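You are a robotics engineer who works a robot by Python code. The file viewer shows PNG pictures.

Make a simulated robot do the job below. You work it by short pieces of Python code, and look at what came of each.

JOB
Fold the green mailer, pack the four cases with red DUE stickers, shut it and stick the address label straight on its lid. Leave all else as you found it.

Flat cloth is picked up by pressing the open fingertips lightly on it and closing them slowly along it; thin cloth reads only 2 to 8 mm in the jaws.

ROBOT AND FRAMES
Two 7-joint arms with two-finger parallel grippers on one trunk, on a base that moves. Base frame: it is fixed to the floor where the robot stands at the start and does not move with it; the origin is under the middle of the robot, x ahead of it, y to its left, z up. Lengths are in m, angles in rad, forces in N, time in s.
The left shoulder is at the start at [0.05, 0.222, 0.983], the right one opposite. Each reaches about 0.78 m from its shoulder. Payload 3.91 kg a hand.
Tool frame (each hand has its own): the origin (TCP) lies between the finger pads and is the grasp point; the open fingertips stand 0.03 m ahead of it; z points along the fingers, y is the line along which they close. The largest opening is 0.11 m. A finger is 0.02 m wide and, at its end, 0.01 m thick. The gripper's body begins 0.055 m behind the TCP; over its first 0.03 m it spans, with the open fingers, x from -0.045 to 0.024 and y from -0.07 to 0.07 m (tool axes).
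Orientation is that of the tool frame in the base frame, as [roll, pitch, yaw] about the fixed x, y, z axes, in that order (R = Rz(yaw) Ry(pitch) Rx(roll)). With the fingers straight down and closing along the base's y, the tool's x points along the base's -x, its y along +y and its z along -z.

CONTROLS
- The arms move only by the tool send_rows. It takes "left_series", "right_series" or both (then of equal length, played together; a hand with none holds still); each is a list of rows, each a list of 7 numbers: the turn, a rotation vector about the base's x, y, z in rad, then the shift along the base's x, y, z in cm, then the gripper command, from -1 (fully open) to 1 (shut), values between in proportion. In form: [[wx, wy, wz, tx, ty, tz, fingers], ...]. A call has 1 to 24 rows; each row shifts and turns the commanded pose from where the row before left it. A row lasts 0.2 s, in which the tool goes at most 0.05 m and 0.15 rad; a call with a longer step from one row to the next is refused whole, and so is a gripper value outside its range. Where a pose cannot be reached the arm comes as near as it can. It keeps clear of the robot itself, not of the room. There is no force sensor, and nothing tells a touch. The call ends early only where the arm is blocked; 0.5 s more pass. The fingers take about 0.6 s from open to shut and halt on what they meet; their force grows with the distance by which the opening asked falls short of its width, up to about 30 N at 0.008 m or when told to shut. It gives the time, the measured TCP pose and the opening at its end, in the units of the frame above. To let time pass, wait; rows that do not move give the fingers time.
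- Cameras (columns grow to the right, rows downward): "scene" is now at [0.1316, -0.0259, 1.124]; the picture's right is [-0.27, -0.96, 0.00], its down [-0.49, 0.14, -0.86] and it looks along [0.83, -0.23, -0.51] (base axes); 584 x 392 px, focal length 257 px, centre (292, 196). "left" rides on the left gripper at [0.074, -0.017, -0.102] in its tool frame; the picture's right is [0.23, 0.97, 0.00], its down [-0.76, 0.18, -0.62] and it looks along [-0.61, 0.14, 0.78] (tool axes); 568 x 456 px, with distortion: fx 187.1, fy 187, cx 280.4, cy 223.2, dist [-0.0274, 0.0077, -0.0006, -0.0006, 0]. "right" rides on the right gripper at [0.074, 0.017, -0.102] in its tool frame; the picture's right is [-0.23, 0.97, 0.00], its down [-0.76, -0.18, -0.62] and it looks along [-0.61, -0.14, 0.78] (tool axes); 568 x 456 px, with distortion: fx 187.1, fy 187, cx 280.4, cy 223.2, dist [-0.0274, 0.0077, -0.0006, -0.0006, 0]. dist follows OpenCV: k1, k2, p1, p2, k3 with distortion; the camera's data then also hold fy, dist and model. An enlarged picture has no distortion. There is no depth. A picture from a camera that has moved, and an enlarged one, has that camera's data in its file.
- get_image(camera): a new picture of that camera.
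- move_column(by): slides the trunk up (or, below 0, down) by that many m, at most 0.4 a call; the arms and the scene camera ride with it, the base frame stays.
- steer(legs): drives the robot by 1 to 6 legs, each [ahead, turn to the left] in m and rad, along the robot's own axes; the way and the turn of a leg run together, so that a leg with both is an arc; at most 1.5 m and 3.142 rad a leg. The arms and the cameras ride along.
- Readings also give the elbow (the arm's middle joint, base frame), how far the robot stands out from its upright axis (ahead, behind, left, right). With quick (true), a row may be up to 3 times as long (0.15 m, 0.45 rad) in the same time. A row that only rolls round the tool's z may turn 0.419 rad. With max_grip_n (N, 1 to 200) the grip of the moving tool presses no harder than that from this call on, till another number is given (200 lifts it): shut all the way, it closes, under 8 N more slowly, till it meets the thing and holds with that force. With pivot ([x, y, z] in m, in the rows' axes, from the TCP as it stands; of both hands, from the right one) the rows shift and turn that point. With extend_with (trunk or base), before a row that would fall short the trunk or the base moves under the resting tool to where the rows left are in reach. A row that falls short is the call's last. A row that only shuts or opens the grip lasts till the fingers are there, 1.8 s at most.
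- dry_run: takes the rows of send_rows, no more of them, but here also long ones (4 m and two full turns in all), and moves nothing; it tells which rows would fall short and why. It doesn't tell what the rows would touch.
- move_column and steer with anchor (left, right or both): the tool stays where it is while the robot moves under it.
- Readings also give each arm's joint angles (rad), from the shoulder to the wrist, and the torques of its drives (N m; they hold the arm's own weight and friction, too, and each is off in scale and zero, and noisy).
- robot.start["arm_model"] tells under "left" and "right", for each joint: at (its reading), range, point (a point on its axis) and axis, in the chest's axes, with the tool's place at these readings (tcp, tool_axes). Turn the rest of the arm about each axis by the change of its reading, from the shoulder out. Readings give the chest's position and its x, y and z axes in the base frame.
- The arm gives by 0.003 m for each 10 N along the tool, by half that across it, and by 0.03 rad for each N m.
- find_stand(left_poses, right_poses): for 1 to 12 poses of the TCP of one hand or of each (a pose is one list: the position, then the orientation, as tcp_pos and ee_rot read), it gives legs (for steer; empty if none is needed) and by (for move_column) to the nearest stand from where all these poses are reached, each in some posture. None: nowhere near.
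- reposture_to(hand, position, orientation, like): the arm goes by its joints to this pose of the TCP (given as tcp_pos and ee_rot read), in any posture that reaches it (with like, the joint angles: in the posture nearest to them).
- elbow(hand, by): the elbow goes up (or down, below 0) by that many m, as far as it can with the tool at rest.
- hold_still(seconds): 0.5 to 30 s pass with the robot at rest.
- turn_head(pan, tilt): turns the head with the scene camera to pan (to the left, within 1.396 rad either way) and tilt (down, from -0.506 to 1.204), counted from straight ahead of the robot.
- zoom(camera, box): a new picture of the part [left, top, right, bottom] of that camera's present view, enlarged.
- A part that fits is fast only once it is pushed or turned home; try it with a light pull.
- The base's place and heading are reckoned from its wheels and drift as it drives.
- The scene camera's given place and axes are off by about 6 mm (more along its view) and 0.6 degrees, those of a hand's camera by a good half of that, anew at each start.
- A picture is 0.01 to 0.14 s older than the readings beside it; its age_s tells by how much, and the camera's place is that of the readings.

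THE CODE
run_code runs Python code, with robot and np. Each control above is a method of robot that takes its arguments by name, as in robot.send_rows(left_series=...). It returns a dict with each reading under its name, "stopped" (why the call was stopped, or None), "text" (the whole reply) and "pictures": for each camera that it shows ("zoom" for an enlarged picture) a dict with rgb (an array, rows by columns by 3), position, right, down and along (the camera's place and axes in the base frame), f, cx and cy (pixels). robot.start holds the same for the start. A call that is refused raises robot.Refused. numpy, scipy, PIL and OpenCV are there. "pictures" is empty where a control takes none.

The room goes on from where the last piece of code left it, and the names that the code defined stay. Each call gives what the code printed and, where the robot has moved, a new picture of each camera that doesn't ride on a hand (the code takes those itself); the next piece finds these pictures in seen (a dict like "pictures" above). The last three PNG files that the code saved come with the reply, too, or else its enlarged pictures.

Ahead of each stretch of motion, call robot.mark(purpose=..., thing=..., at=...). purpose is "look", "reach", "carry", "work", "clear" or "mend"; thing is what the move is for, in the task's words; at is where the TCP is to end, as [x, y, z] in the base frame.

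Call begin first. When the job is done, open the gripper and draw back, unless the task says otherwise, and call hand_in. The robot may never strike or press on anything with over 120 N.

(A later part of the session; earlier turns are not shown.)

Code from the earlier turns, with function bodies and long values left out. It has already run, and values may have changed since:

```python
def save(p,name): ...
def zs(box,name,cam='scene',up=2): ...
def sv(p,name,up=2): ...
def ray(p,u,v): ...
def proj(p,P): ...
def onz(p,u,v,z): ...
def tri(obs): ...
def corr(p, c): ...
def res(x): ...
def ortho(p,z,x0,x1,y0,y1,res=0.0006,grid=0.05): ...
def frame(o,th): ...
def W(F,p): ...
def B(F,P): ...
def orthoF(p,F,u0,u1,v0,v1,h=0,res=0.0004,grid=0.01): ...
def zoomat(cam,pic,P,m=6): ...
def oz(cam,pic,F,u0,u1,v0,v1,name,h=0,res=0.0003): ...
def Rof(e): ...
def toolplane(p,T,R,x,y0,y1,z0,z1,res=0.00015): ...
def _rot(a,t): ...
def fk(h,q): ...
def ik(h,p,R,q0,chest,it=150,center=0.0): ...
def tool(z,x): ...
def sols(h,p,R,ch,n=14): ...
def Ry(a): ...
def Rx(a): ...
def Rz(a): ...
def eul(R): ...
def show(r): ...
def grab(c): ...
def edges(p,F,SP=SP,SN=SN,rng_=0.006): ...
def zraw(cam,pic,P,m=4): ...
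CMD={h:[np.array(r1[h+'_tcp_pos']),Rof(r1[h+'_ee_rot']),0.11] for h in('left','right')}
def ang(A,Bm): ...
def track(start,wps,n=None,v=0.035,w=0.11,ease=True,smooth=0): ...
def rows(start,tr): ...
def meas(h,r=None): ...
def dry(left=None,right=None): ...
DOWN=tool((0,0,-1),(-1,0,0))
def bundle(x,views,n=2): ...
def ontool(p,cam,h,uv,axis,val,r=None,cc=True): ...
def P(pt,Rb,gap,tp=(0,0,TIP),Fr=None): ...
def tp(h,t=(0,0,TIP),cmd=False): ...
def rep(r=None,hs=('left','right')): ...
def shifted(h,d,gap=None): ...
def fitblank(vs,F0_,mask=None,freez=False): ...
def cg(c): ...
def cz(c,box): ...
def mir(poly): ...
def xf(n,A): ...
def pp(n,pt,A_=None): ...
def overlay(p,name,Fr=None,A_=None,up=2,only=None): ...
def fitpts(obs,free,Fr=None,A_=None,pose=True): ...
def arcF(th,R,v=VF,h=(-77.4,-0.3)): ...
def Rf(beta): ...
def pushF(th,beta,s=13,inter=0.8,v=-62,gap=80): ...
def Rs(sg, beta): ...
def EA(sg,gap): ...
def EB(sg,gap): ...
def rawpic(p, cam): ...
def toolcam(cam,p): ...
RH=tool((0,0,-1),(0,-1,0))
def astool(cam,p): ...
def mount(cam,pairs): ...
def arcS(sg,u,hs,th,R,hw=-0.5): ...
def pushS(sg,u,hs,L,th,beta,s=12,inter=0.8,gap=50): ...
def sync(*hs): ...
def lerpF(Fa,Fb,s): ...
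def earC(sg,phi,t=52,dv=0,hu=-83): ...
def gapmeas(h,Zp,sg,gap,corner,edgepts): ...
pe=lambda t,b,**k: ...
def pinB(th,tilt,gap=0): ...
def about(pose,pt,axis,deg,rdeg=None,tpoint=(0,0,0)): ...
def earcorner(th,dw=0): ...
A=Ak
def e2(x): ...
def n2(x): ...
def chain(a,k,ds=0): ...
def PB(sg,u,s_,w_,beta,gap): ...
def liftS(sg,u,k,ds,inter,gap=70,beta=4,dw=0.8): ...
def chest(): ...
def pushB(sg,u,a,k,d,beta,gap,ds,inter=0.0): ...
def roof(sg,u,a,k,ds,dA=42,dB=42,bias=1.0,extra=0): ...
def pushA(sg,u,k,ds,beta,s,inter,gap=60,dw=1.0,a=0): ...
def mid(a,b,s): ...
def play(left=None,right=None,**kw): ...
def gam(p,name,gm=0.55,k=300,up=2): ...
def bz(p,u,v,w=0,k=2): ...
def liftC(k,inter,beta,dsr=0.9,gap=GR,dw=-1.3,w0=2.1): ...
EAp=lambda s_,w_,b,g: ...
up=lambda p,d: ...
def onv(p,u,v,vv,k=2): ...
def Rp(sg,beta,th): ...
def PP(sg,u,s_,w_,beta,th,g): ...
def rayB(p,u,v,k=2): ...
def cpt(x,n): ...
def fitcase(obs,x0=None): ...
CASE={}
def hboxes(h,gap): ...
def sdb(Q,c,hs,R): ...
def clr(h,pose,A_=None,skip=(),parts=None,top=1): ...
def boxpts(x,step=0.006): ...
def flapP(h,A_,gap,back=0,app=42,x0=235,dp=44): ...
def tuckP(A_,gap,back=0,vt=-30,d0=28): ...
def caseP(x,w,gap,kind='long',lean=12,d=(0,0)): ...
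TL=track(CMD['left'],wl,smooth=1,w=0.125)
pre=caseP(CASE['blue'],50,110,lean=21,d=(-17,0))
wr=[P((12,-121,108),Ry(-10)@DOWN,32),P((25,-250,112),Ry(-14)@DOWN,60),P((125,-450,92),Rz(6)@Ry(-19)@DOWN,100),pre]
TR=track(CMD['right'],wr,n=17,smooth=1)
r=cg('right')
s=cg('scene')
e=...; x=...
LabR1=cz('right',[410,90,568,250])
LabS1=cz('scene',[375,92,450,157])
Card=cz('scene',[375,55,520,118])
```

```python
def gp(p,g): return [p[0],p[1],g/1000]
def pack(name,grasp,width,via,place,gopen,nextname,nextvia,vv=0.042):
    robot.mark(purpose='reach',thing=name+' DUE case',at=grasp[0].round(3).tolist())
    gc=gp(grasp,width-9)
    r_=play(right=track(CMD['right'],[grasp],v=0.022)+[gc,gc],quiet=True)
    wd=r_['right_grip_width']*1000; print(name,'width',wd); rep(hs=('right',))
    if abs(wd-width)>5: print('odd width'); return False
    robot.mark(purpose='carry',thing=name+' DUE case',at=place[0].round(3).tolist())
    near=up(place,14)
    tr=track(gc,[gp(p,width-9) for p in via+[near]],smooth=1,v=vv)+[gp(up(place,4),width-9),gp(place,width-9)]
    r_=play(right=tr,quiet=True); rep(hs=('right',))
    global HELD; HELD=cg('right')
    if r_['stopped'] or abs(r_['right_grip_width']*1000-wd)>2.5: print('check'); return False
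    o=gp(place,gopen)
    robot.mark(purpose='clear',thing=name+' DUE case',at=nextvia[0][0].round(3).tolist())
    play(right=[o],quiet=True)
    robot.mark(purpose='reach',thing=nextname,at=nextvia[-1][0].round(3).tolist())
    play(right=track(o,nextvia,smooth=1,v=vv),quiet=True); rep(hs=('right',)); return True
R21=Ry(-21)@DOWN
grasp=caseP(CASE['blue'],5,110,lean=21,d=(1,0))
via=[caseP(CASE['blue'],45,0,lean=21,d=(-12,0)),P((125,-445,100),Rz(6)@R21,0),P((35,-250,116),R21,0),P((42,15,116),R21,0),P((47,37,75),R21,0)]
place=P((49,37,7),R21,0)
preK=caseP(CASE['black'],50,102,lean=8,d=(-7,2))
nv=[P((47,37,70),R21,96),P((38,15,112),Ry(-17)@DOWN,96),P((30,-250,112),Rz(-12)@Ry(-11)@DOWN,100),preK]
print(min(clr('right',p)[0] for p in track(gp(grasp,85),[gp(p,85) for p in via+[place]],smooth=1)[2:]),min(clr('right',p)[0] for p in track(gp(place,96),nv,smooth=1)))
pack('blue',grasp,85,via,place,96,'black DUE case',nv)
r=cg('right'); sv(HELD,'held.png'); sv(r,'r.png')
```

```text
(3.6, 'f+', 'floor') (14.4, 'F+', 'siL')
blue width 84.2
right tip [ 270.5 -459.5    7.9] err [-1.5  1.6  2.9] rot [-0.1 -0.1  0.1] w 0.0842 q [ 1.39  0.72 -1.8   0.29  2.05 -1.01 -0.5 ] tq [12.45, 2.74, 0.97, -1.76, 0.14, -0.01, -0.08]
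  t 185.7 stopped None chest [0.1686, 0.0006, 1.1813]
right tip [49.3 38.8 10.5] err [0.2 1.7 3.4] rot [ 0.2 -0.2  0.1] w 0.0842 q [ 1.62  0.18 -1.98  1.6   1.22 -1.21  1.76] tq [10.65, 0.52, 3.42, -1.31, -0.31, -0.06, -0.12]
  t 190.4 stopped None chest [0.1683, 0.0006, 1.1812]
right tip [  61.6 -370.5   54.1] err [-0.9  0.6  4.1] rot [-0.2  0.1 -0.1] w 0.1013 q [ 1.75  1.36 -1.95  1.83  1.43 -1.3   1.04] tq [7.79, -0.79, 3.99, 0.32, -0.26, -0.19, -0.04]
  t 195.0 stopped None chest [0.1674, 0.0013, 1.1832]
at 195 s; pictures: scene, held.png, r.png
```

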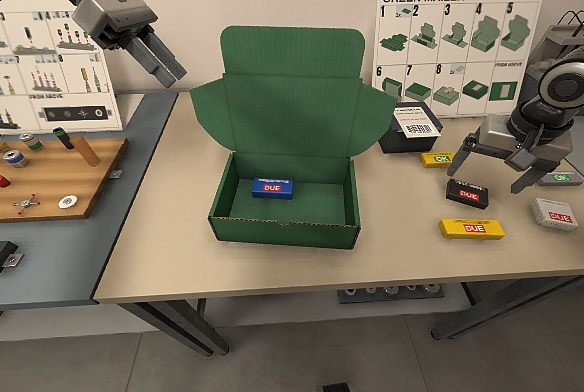

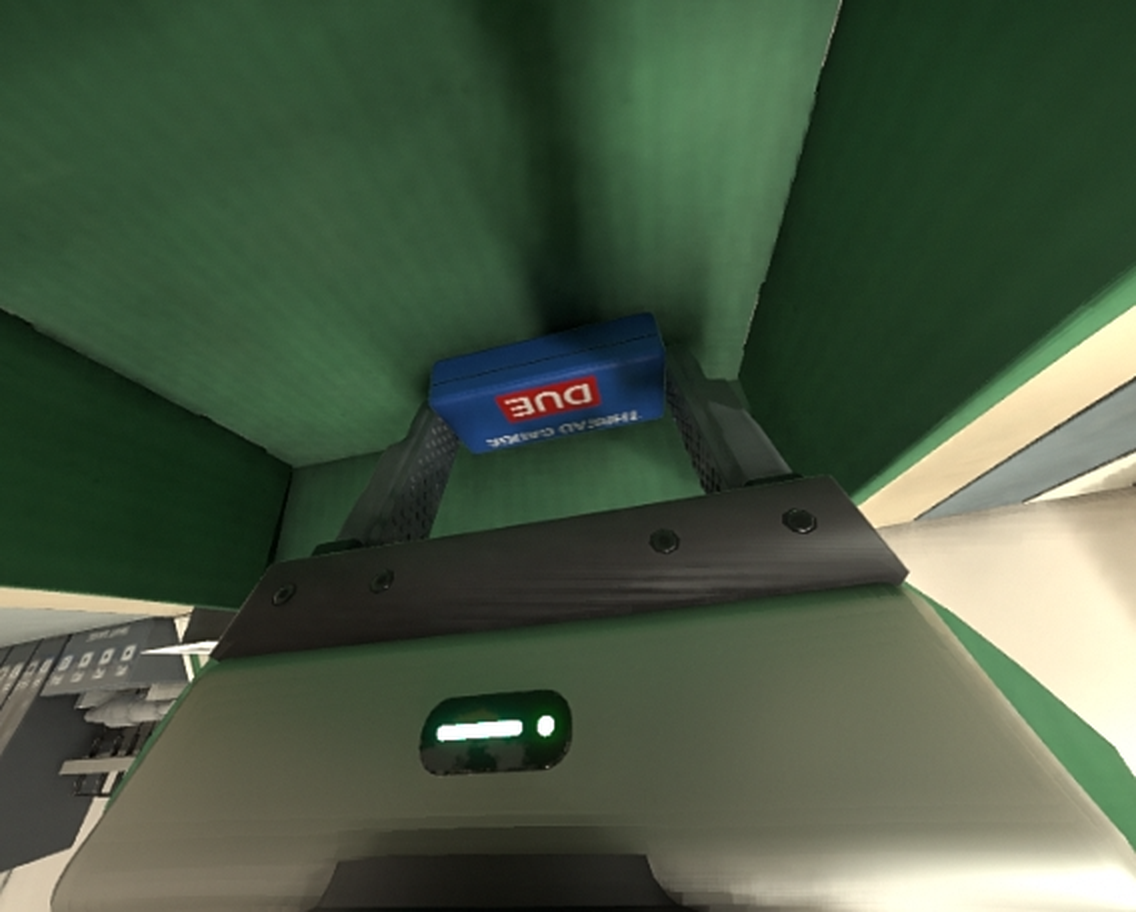

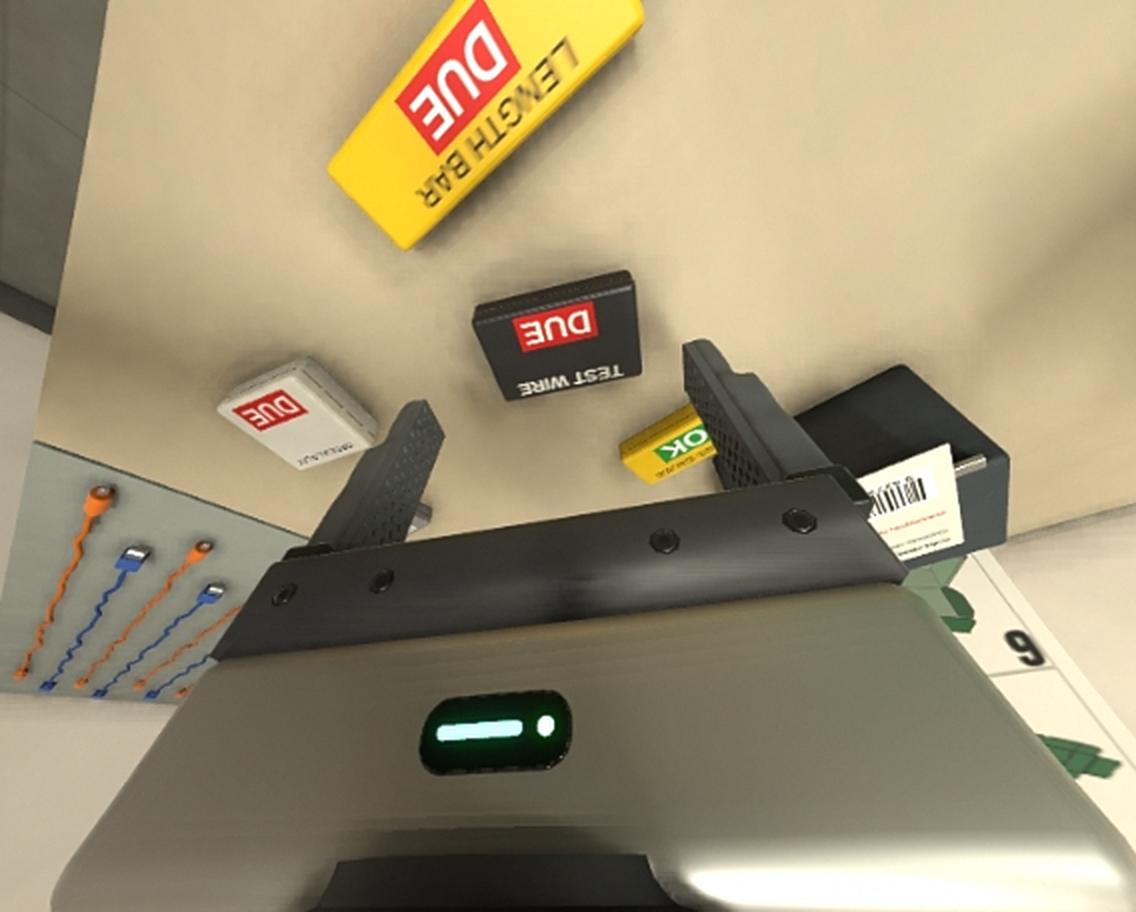

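```python
x,e=fitcase([(r,n,q) for n,q in [('bFL',(630,269)),('bFR',(476,304)),('tFL',(636,285)),('tFR',(472,322)),('tBL',(642,374)),('tBR',(505,402))]],CASE['black']); print('black',x.round(4),e,CASE['black'].round(4))
Zw=cz('right',[100,165,200,245]); sv(Zw,'zw.png',2)
LabR2=cz('right',[385,170,515,300]); sv(LabR2,'lr.png',2)
z=cz('scene',[205,150,365,255]); gam(z,'zs.png',0.8,280)
```

```text
black [  0.5895  -0.4165 -32.5222   0.0471   0.0731   0.017 ] 0.8568349973642171 [  0.592   -0.4196 -31.5783   0.0471   0.0742   0.0163]
at 195 s; pictures: zw.png, lr.png, zs.png
```

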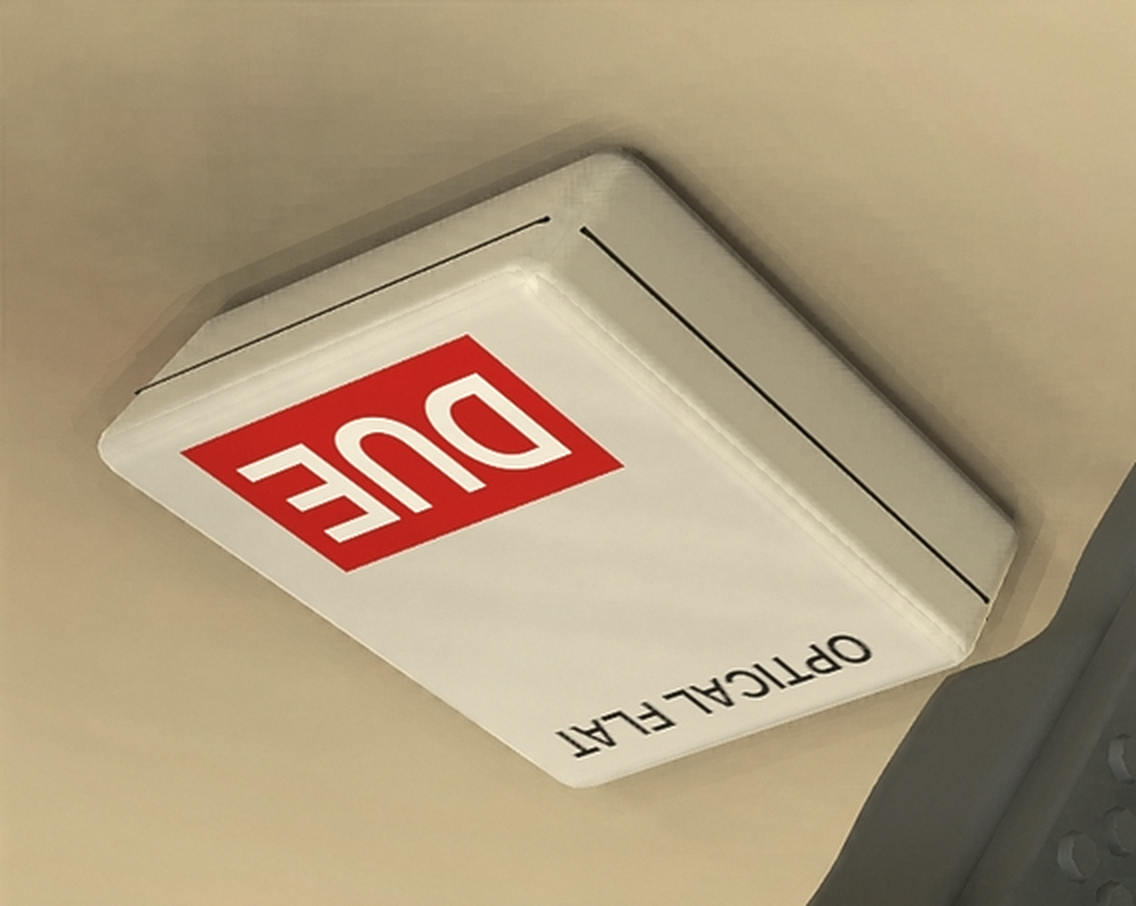

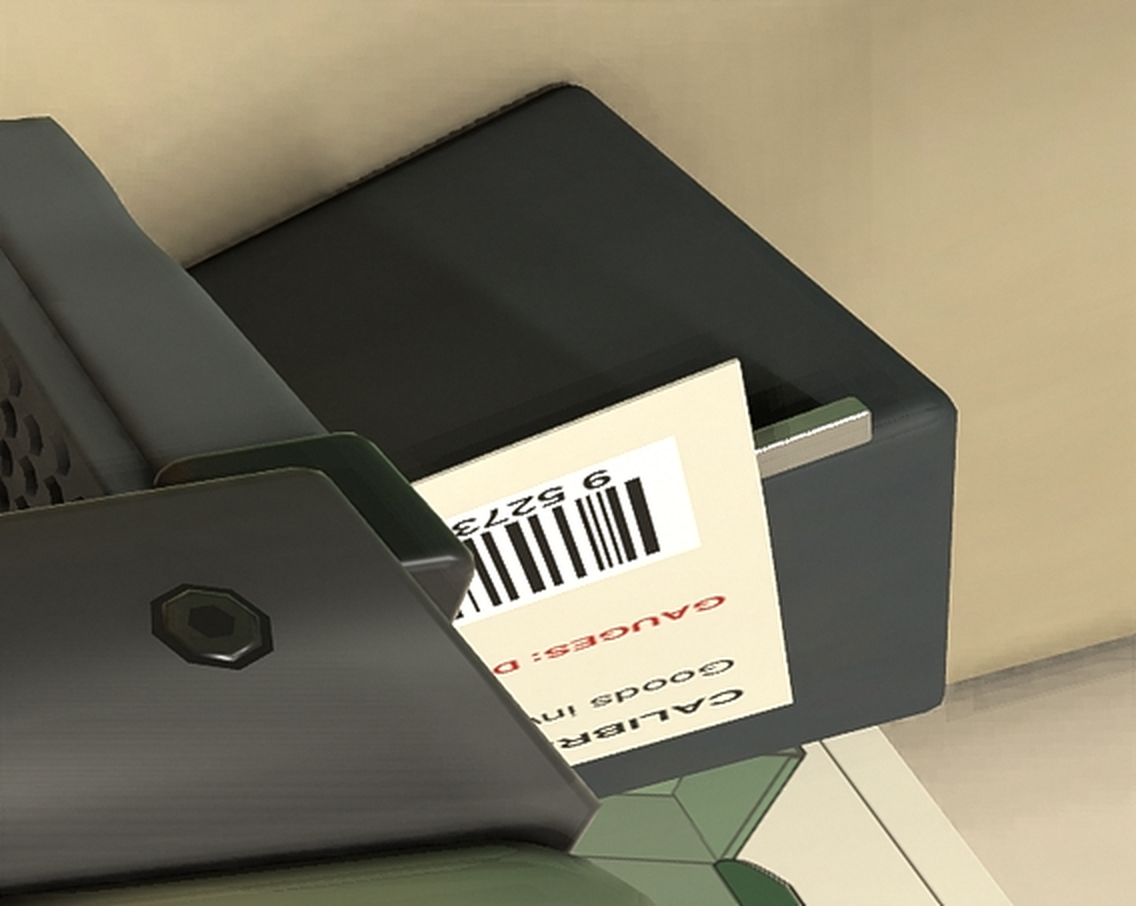

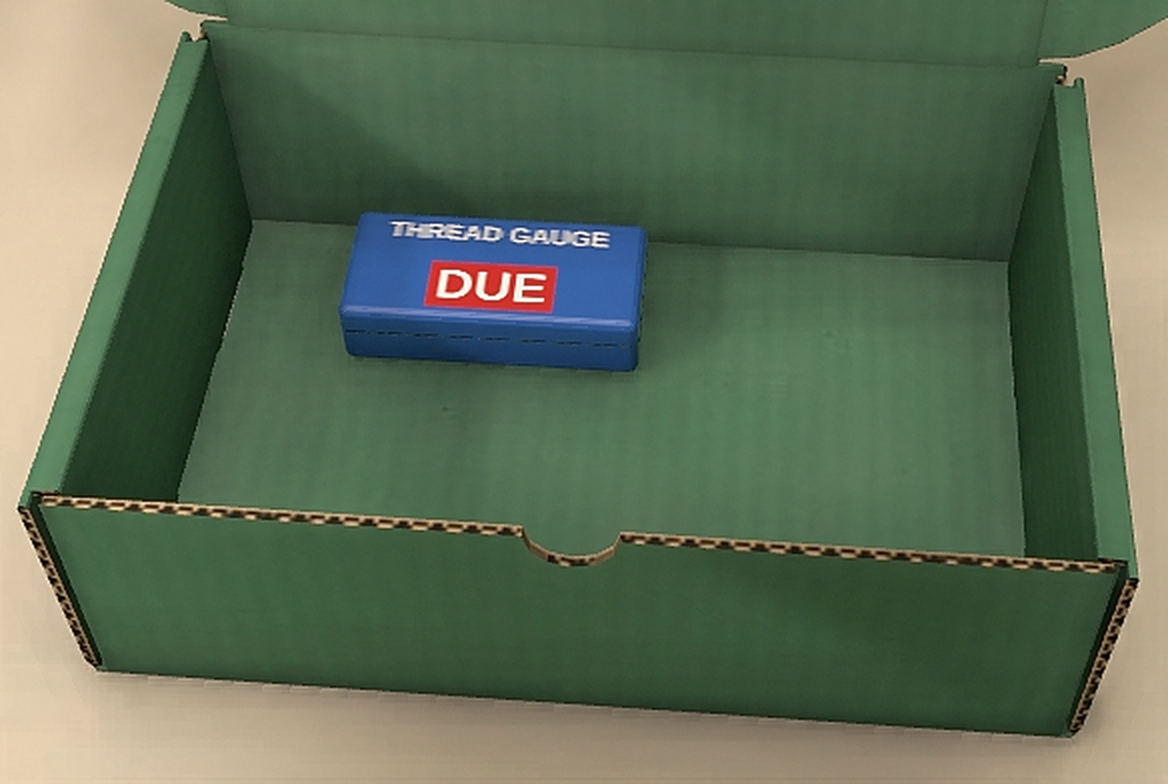

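```python
print([bz(z,*q).tolist() for q in [(347,356),(636,371),(252,220),(1008,262)]])
xw,e=fitcase([(Zw,n,q) for n,q in [('bFL',(620,140)),('bFR',(210,318)),('bBL',(1020,530)),('tFL',(530,275)),('tFR',(92,455)),('tBL',(968,662)),('tBR',(572,793))]],CASE['white']); print('white',xw.round(4),e,CASE['white'].round(4))
CASE['black'][:3]=[0.5905,-0.4175,-32.2]
R8=Ry(-8)@DOWN
placeK=P((43,-57.5,4.6),R8,0)
print(clr('right',gp(placeK,82),top=6))
```

```text
[[29.0, 77.1, 0.0], [29.8, -6.7, 0.0], [80.3, 115.7, 0.0], [80.5, -115.3, 0.0]]
white [  0.5172  -0.5533 -23.7805   0.054    0.0542   0.0202] 5.563977438767324 [  0.5197  -0.5563 -23.949    0.0531   0.0558   0.0182]
[(0.9, 'F-', 'siR'), (1.0, 'F-', 'stR'), (3.5, 'f+', 'floor'), (3.5, 'f-', 'floor'), (5.8, 'f+', 'table'), (5.8, 'f-', 'table')]
at 195 s; pictures: none, as the robot has not moved
```

```python
CASE['white'][:3]=[0.5183,-0.5545,-23.8]
grasp=caseP(CASE['black'],1.5,100,lean=8)
placeK=P((-20,-51.5,4.0),R8,0)
via=[caseP(CASE['black'],55,0,lean=8,d=(-8,8)),P((15,-230,112),Rz(-8)@R8,0),P((-16,-85,114),R8,0),P((-20,-51.5,80),R8,0)]
R10=Ry(-10)@DOWN
preW=caseP(CASE['white'],48,82,lean=10,d=(-8,2))
nv=[P((-20,-51.5,75),R8,83),P((-17,-75,112),R8,83),P((0,-300,112),Rz(-6)@R10,82),P((16,-490,80),Rz(-11)@R10,82),preW]
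print(sorted(clr('right',p,skip=('table','floor'))[0] for p in track(gp(grasp,75),[gp(p,75) for p in via+[placeK]],smooth=1,v=0.042))[:2],sorted(clr('right',p)[0] for p in track(gp(placeK,83),nv,smooth=1,v=0.042))[:2])
pack('black',grasp,75,via,placeK,83,'white DUE case',nv)
r=cg('right'); sv(HELD,'held.png'); sv(r,'r.png'); z=cz('scene',[205,150,365,255]); gam(z,'zs.png',0.8,280)
```

```text
[(6.3, 'palm', 'stR'), (10.4, 'F-', 'siR')] [(6.4, 'F-', 'siR'), (7.8, 'f-', 'siR')]
black width 74.30000000000001
right tip [  67.4 -371.9    4.8] err [-0.1 -0.7  3.4] rot [-0.1  0.2  0.1] w 0.0743 q [ 1.69  1.3  -2.05  1.76  1.4  -1.14  1.08] tq [7.97, 0.16, 3.92, -0.01, -0.17, -0.11, -0.11]
  t 196.9 stopped None chest [0.1675, 0.0012, 1.1833]
right tip [-19.7 -51.4   6.8] err [0.3 0.1 2.8] rot [-0.  -0.   0.1] w 0.0743 q [ 1.63  0.48 -1.98  1.94  1.34 -1.22  1.71] tq [10.16, 0.48, 3.44, 0.04, -0.19, -0.13, -0.05]
  t 200.2 stopped None chest [0.1674, 0.0012, 1.1831]
right tip [  15.7 -516.5   49.6] err [-1.   1.4  1.6] rot [0.2 0.2 0. ] w 0.0823 q [ 1.88  1.74 -2.    1.74  1.43 -1.3   0.44] tq [3.81, -2.14, 4.25, 0.8, -0.21, -0.11, -0.06]
  t 204.3 stopped None chest [0.1681, 0.0007, 1.1804]
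at 204 s; pictures: scene, held.png, r.png, zs.png
```

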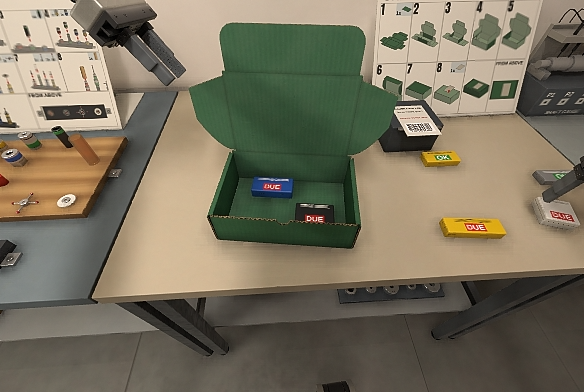

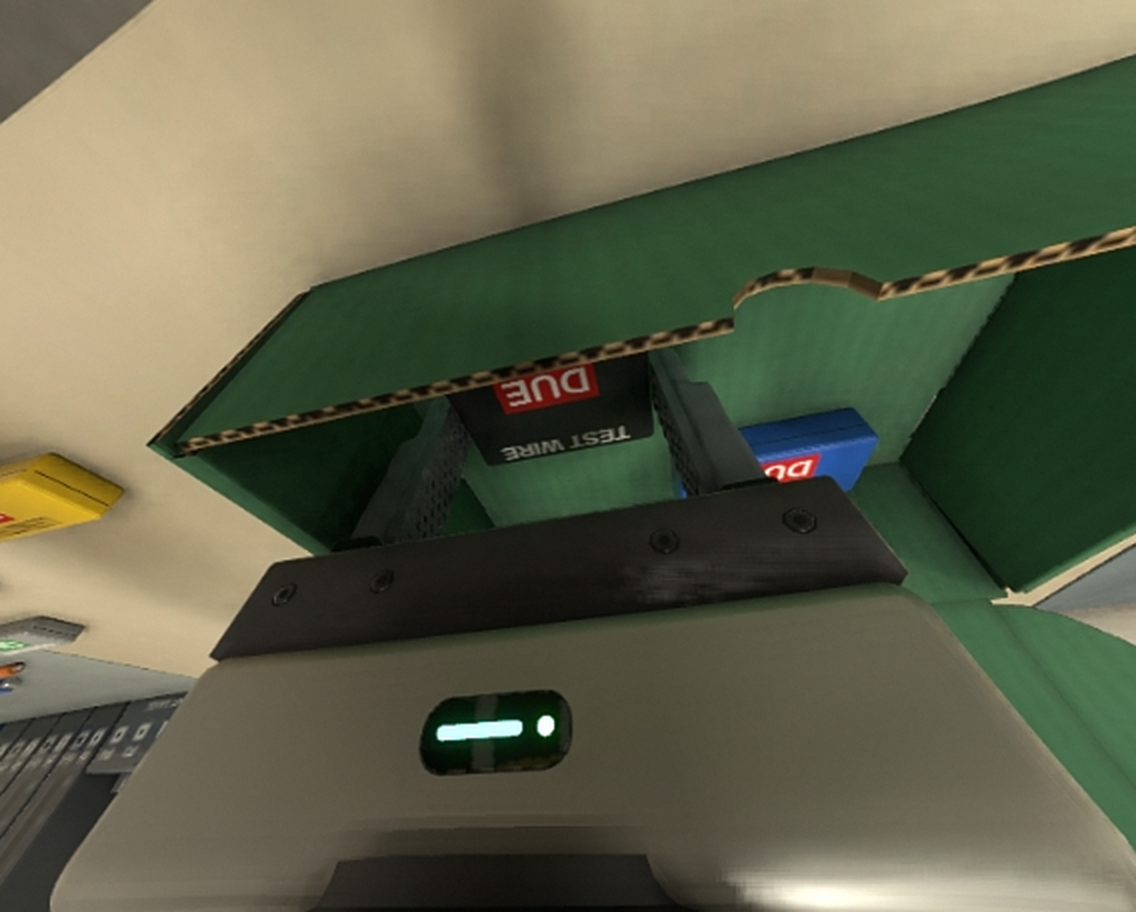

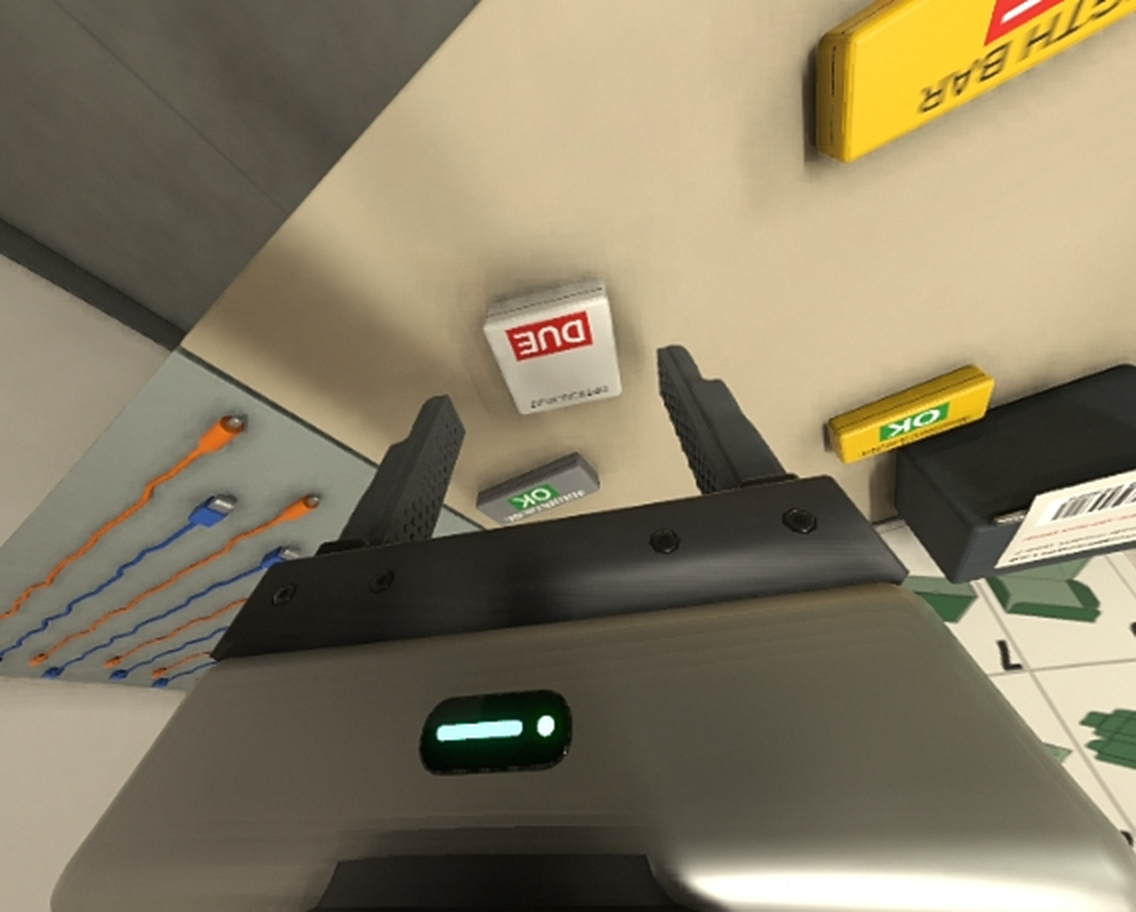

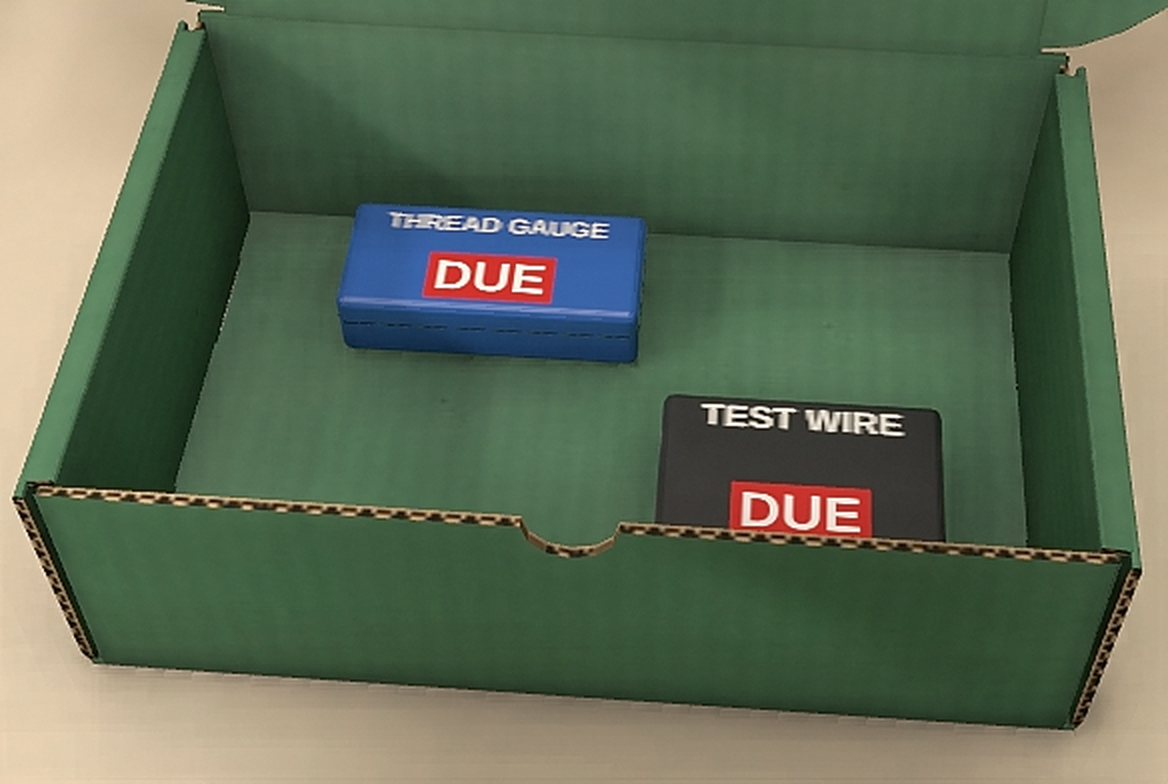

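```python
x,e=fitcase([(r,n,q) for n,q in [('bFL',(603,279)),('bFR',(490,299)),('tFL',(608,299)),('tFR',(482,321)),('tBL',(623,395)),('tBR',(519,416))]],CASE['white']); print('white',x.round(4),e)
print('black top corners',bz(z,665,393,17),bz(z,941,409,17))
CASE['white'][:3]=[x[0]+0.001,x[1]-0.001,x[2]]
grasp=caseP(CASE['white'],3,80,lean=10)
placeW=P((42,-56,5.0),R10,0)
via=[caseP(CASE['white'],55,0,lean=10,d=(-8,10)),P((20,-260,114),Rz(-5)@R10,0),P((36,-90,116),R10,0),P((41,-56,80),R10,0)]
CASE['yellow'][:3]=[0.5080,-0.3762,-9.1]
preY=caseP(CASE['yellow'],48,62,kind='short')
nv=[P((41,-56,75),R10,65),P((25,-80,116),Rz(8)@R8,65),P((-12,-270,112),Rz(65)@DOWN,62),preY]
print(sorted(clr('right',p,skip=('table','floor'))[0] for p in track(gp(grasp,55),[gp(p,55) for p in via+[placeW]],smooth=1,v=0.042))[:2],sorted(clr('right',p)[0] for p in track(gp(placeW,65),nv,smooth=1,v=0.042))[:2])
print((Rz(90)@DOWN).round(2))
if e<4: pack('white',grasp,55.5,via,placeW,65,'yellow DUE case',nv)
r=cg('right'); sv(HELD,'held.png'); sv(r,'r.png'); z=cz('scene',[205,150,365,255]); gam(z,'zs.png',0.8,280)
```

```text
white [  0.5179  -0.5532 -25.9709   0.0553   0.0541   0.0197] 3.333712614230535
black top corners [  6.  -16.4  17. ] [  6.2 -90.6  17. ]
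[(6.0, 'palm', 'stR'), (15.1, 'f-', 'siR')] [(10.9, 'F-', 'siR'), (13.0, 'f-', 'siR')]
[[-0. -1.  0.]
 [-1.  0.  0.]
 [ 0.  0. -1.]]
white width 55.599999999999994
right tip [  23.6 -518.8    6.2] err [-1.8  0.8  3.2] rot [ 0.1 -0.3  0.1] w 0.0556 q [ 1.8   1.67 -2.09  1.67  1.43 -1.12  0.49] tq [4.29, -1.5, 3.95, 0.1, -0.09, -0.1, -0.11]
  t 206.2 stopped None chest [0.1681, 0.0007, 1.1804]
right tip [ 41.8 -54.4   9.5] err [-0.3  1.5  4.5] rot [ 0.1 -0.2  0. ] w 0.0556 q [ 1.64  0.48 -1.99  1.75  1.38 -1.17  1.53] tq [10.63, 1.27, 3.37, 0.18, -0.13, -0.13, -0.15]
  t 210.1 stopped None chest [0.1677, 0.0009, 1.1844]
right tip [ -20.6 -348.3   50.4] err [ 1.  -0.9  2.4] rot [ 0.2  0.2 -0.1] w 0.0624 q [ 1.83  1.49 -2.02  2.07  1.51 -1.4  -0.83] tq [5.53, -0.98, 3.59, 0.5, -0.1, -0.2, -0.06]
  t 214.7 stopped None chest [0.1677, -0.0006, 1.1805]
at 215 s; pictures: scene, held.png, r.png, zs.png
```

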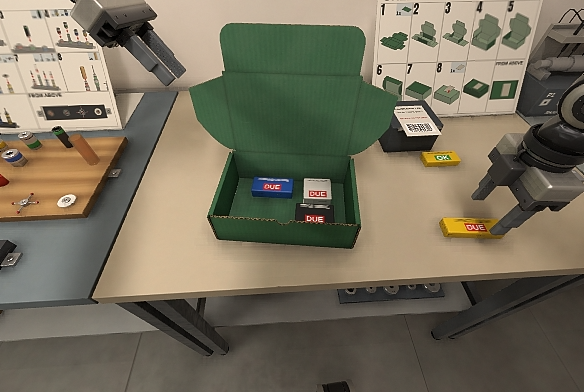

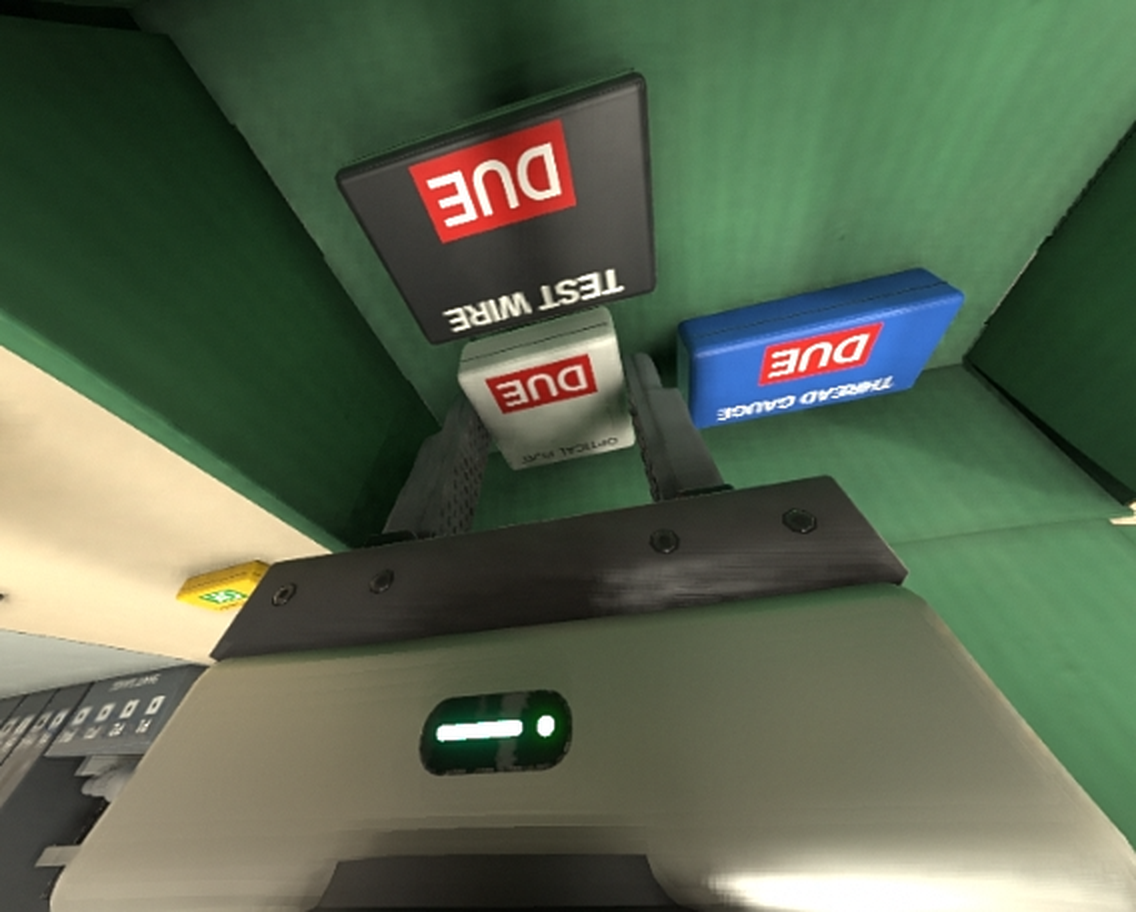

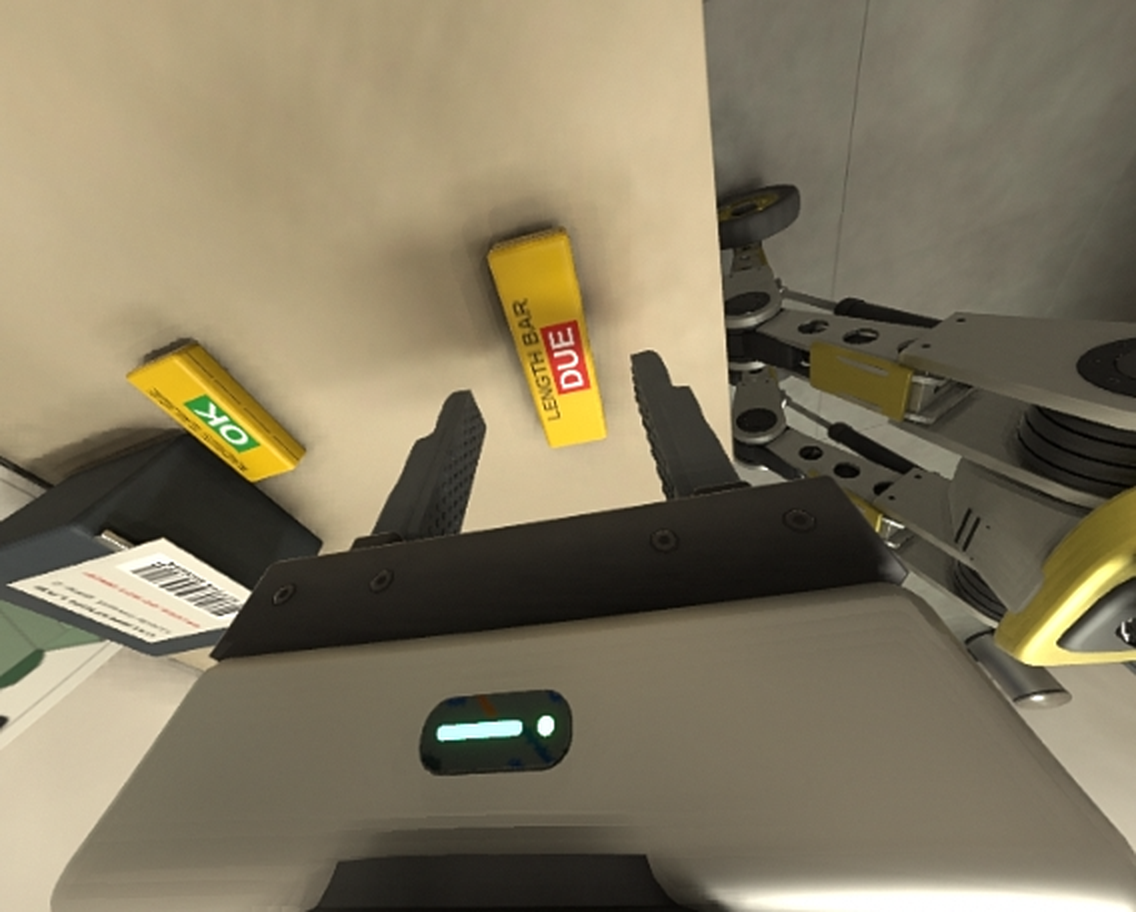

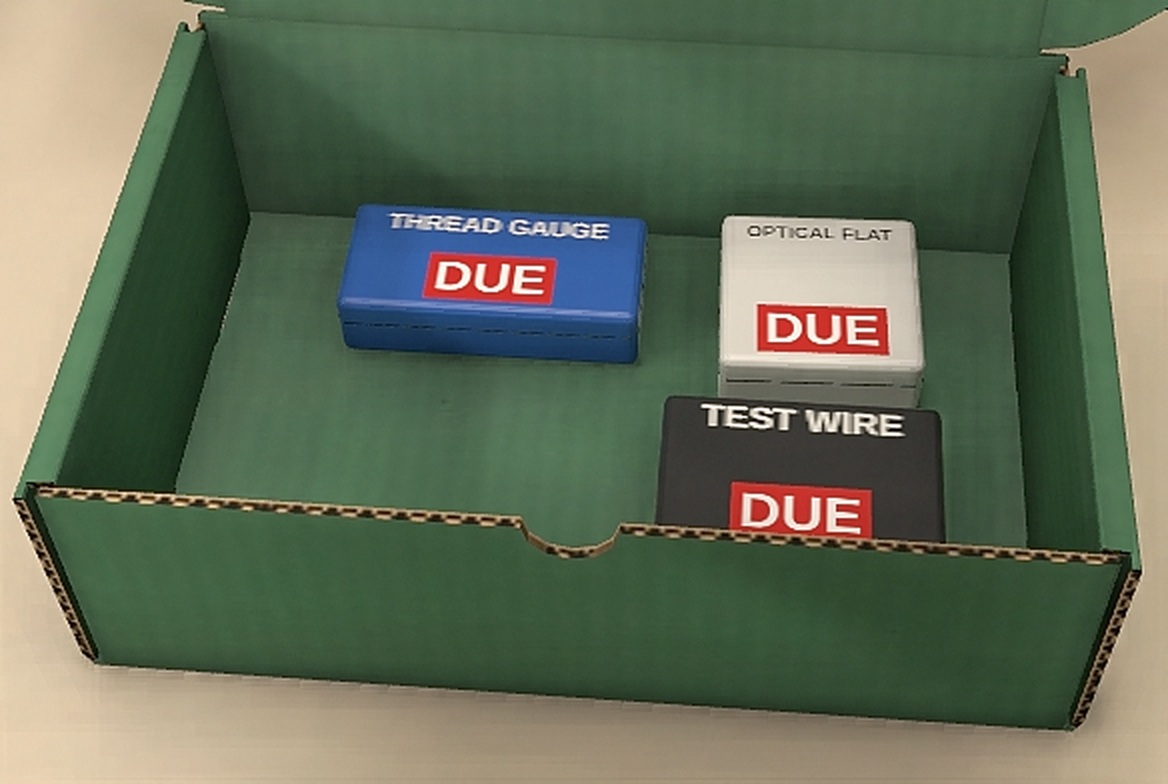

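```python
x,e=fitcase([(r,n,q) for n,q in [('tBR',(486,254)),('tFR',(568,231)),('tBL',(552,448)),('tFL',(607,438)),('bBR',(494,243)),('bFR',(563,225))]],CASE['yellow']); print('yellow',x.round(4),e)
LabR3=cz('right',[0,215,170,345])
CASE['yellow'][:3]=[x[0]-0.0005,x[1]+0.0005,x[2]]
grasp=caseP(CASE['yellow'],2.5,60,kind='short')
placeY=P((-19,44.5,4.8),RH,0)
via=[caseP(CASE['yellow'],60,0,kind='short',d=(0,10)),P((-20,-215,112),RH,0),P((-19,15,114),RH,0),P((-19,44.5,75),RH,0)]
preT=tuckP(A,34,back=58)
nv=[P((-19,44.5,90),RH,44),P((0,15,200),RH,40),P((55,-22,312),Ry(4)@RH,36),preT]
print(sorted(clr('right',p,skip=('table','floor'))[0] for p in track(gp(grasp,33),[gp(p,33) for p in via+[placeY]],smooth=1,v=0.042))[:2],[clr('right',p)[0][0] for p in track(gp(placeY,44),nv,smooth=1,v=0.042)])
dry(right=[grasp]+via+[placeY]+nv+[tuckP(A,34)])
```

```text
yellow [ 0.5075 -0.3767 -9.1318  0.0321  0.1032  0.0193] 2.252196086800609
[(13.2, 'palm', 'front'), (26.9, 'F+', 'front')] [21.4, 26.9, 41.6, 48.9, 47.2, 40.4, 50.4, 43.8, 23.7, 16.4, 24.2]
every row is in reach
at 215 s; pictures: scene, 432_zoom.png
```

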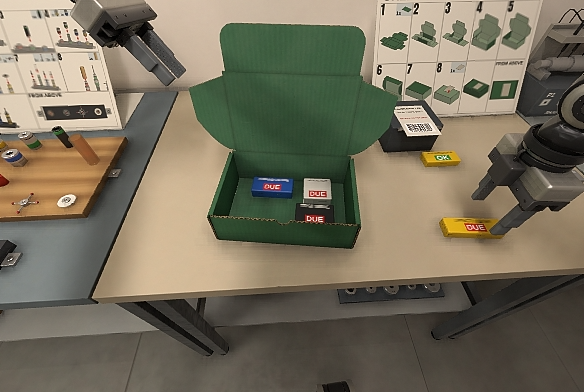

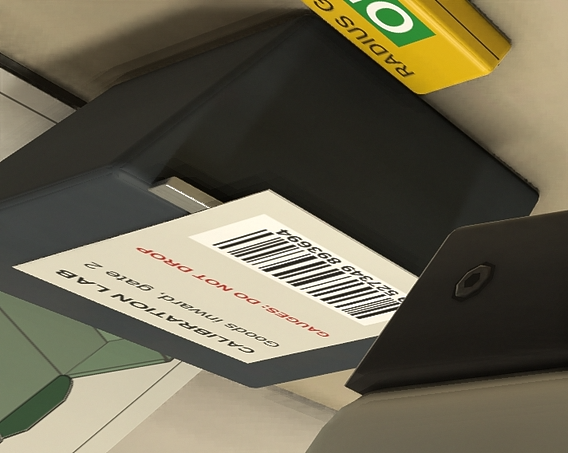

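```python
pack('yellow',grasp,33,via,placeY,44,'tuck flap of the lid',nv)
r=cg('right'); l=cg('left'); overlay(r,'r.png',only=['lid','tuck','duL','duR']); overlay(l,'l.png',only=['lid','tuck','duL','duR']); z=cz('scene',[180,10,410,255]); gam(z,'zs.png',0.8,280)
```

```text
yellow width 33.4
right tip [ -22.5 -346.4    4.4] err [-0.1  1.2  1.9] rot [ 0.3 -0.3 -0. ] w 0.0334 q [ 1.72  1.46 -2.07  2.04  1.43 -1.25 -0.8 ] tq [5.7, -0.4, 3.47, 0.98, -0.04, -0.2, -0.12]
  t 216.6 stopped None chest [0.1677, -0.0005, 1.1805]
right tip [-20.   46.7   8.1] err [-1.   2.1  3.3] rot [0.2 0.  0.1] w 0.0334 q [ 1.61  0.17 -1.93  1.55  1.62 -1.22 -0.  ] tq [12.35, 1.35, 4.09, -1.25, 0.07, -0.28, -0.16]
  t 220.1 stopped None chest [0.1675, -0.0018, 1.1842]
right tip [124.1 -30.3 306.5] err [-1.  -0.4  0.5] rot [0.3 0.  0.1] w 0.0342 q [ 1.96 -0.03 -1.68  0.35  1.94 -2.02 -0.92] tq [14.69, 1.58, 1.13, -1.3, -0.01, -0.24, -0.05]
  t 223.8 stopped None chest [0.1687, 0.0007, 1.1812]
at 224 s; pictures: scene, r.png, l.png, zs.png
```

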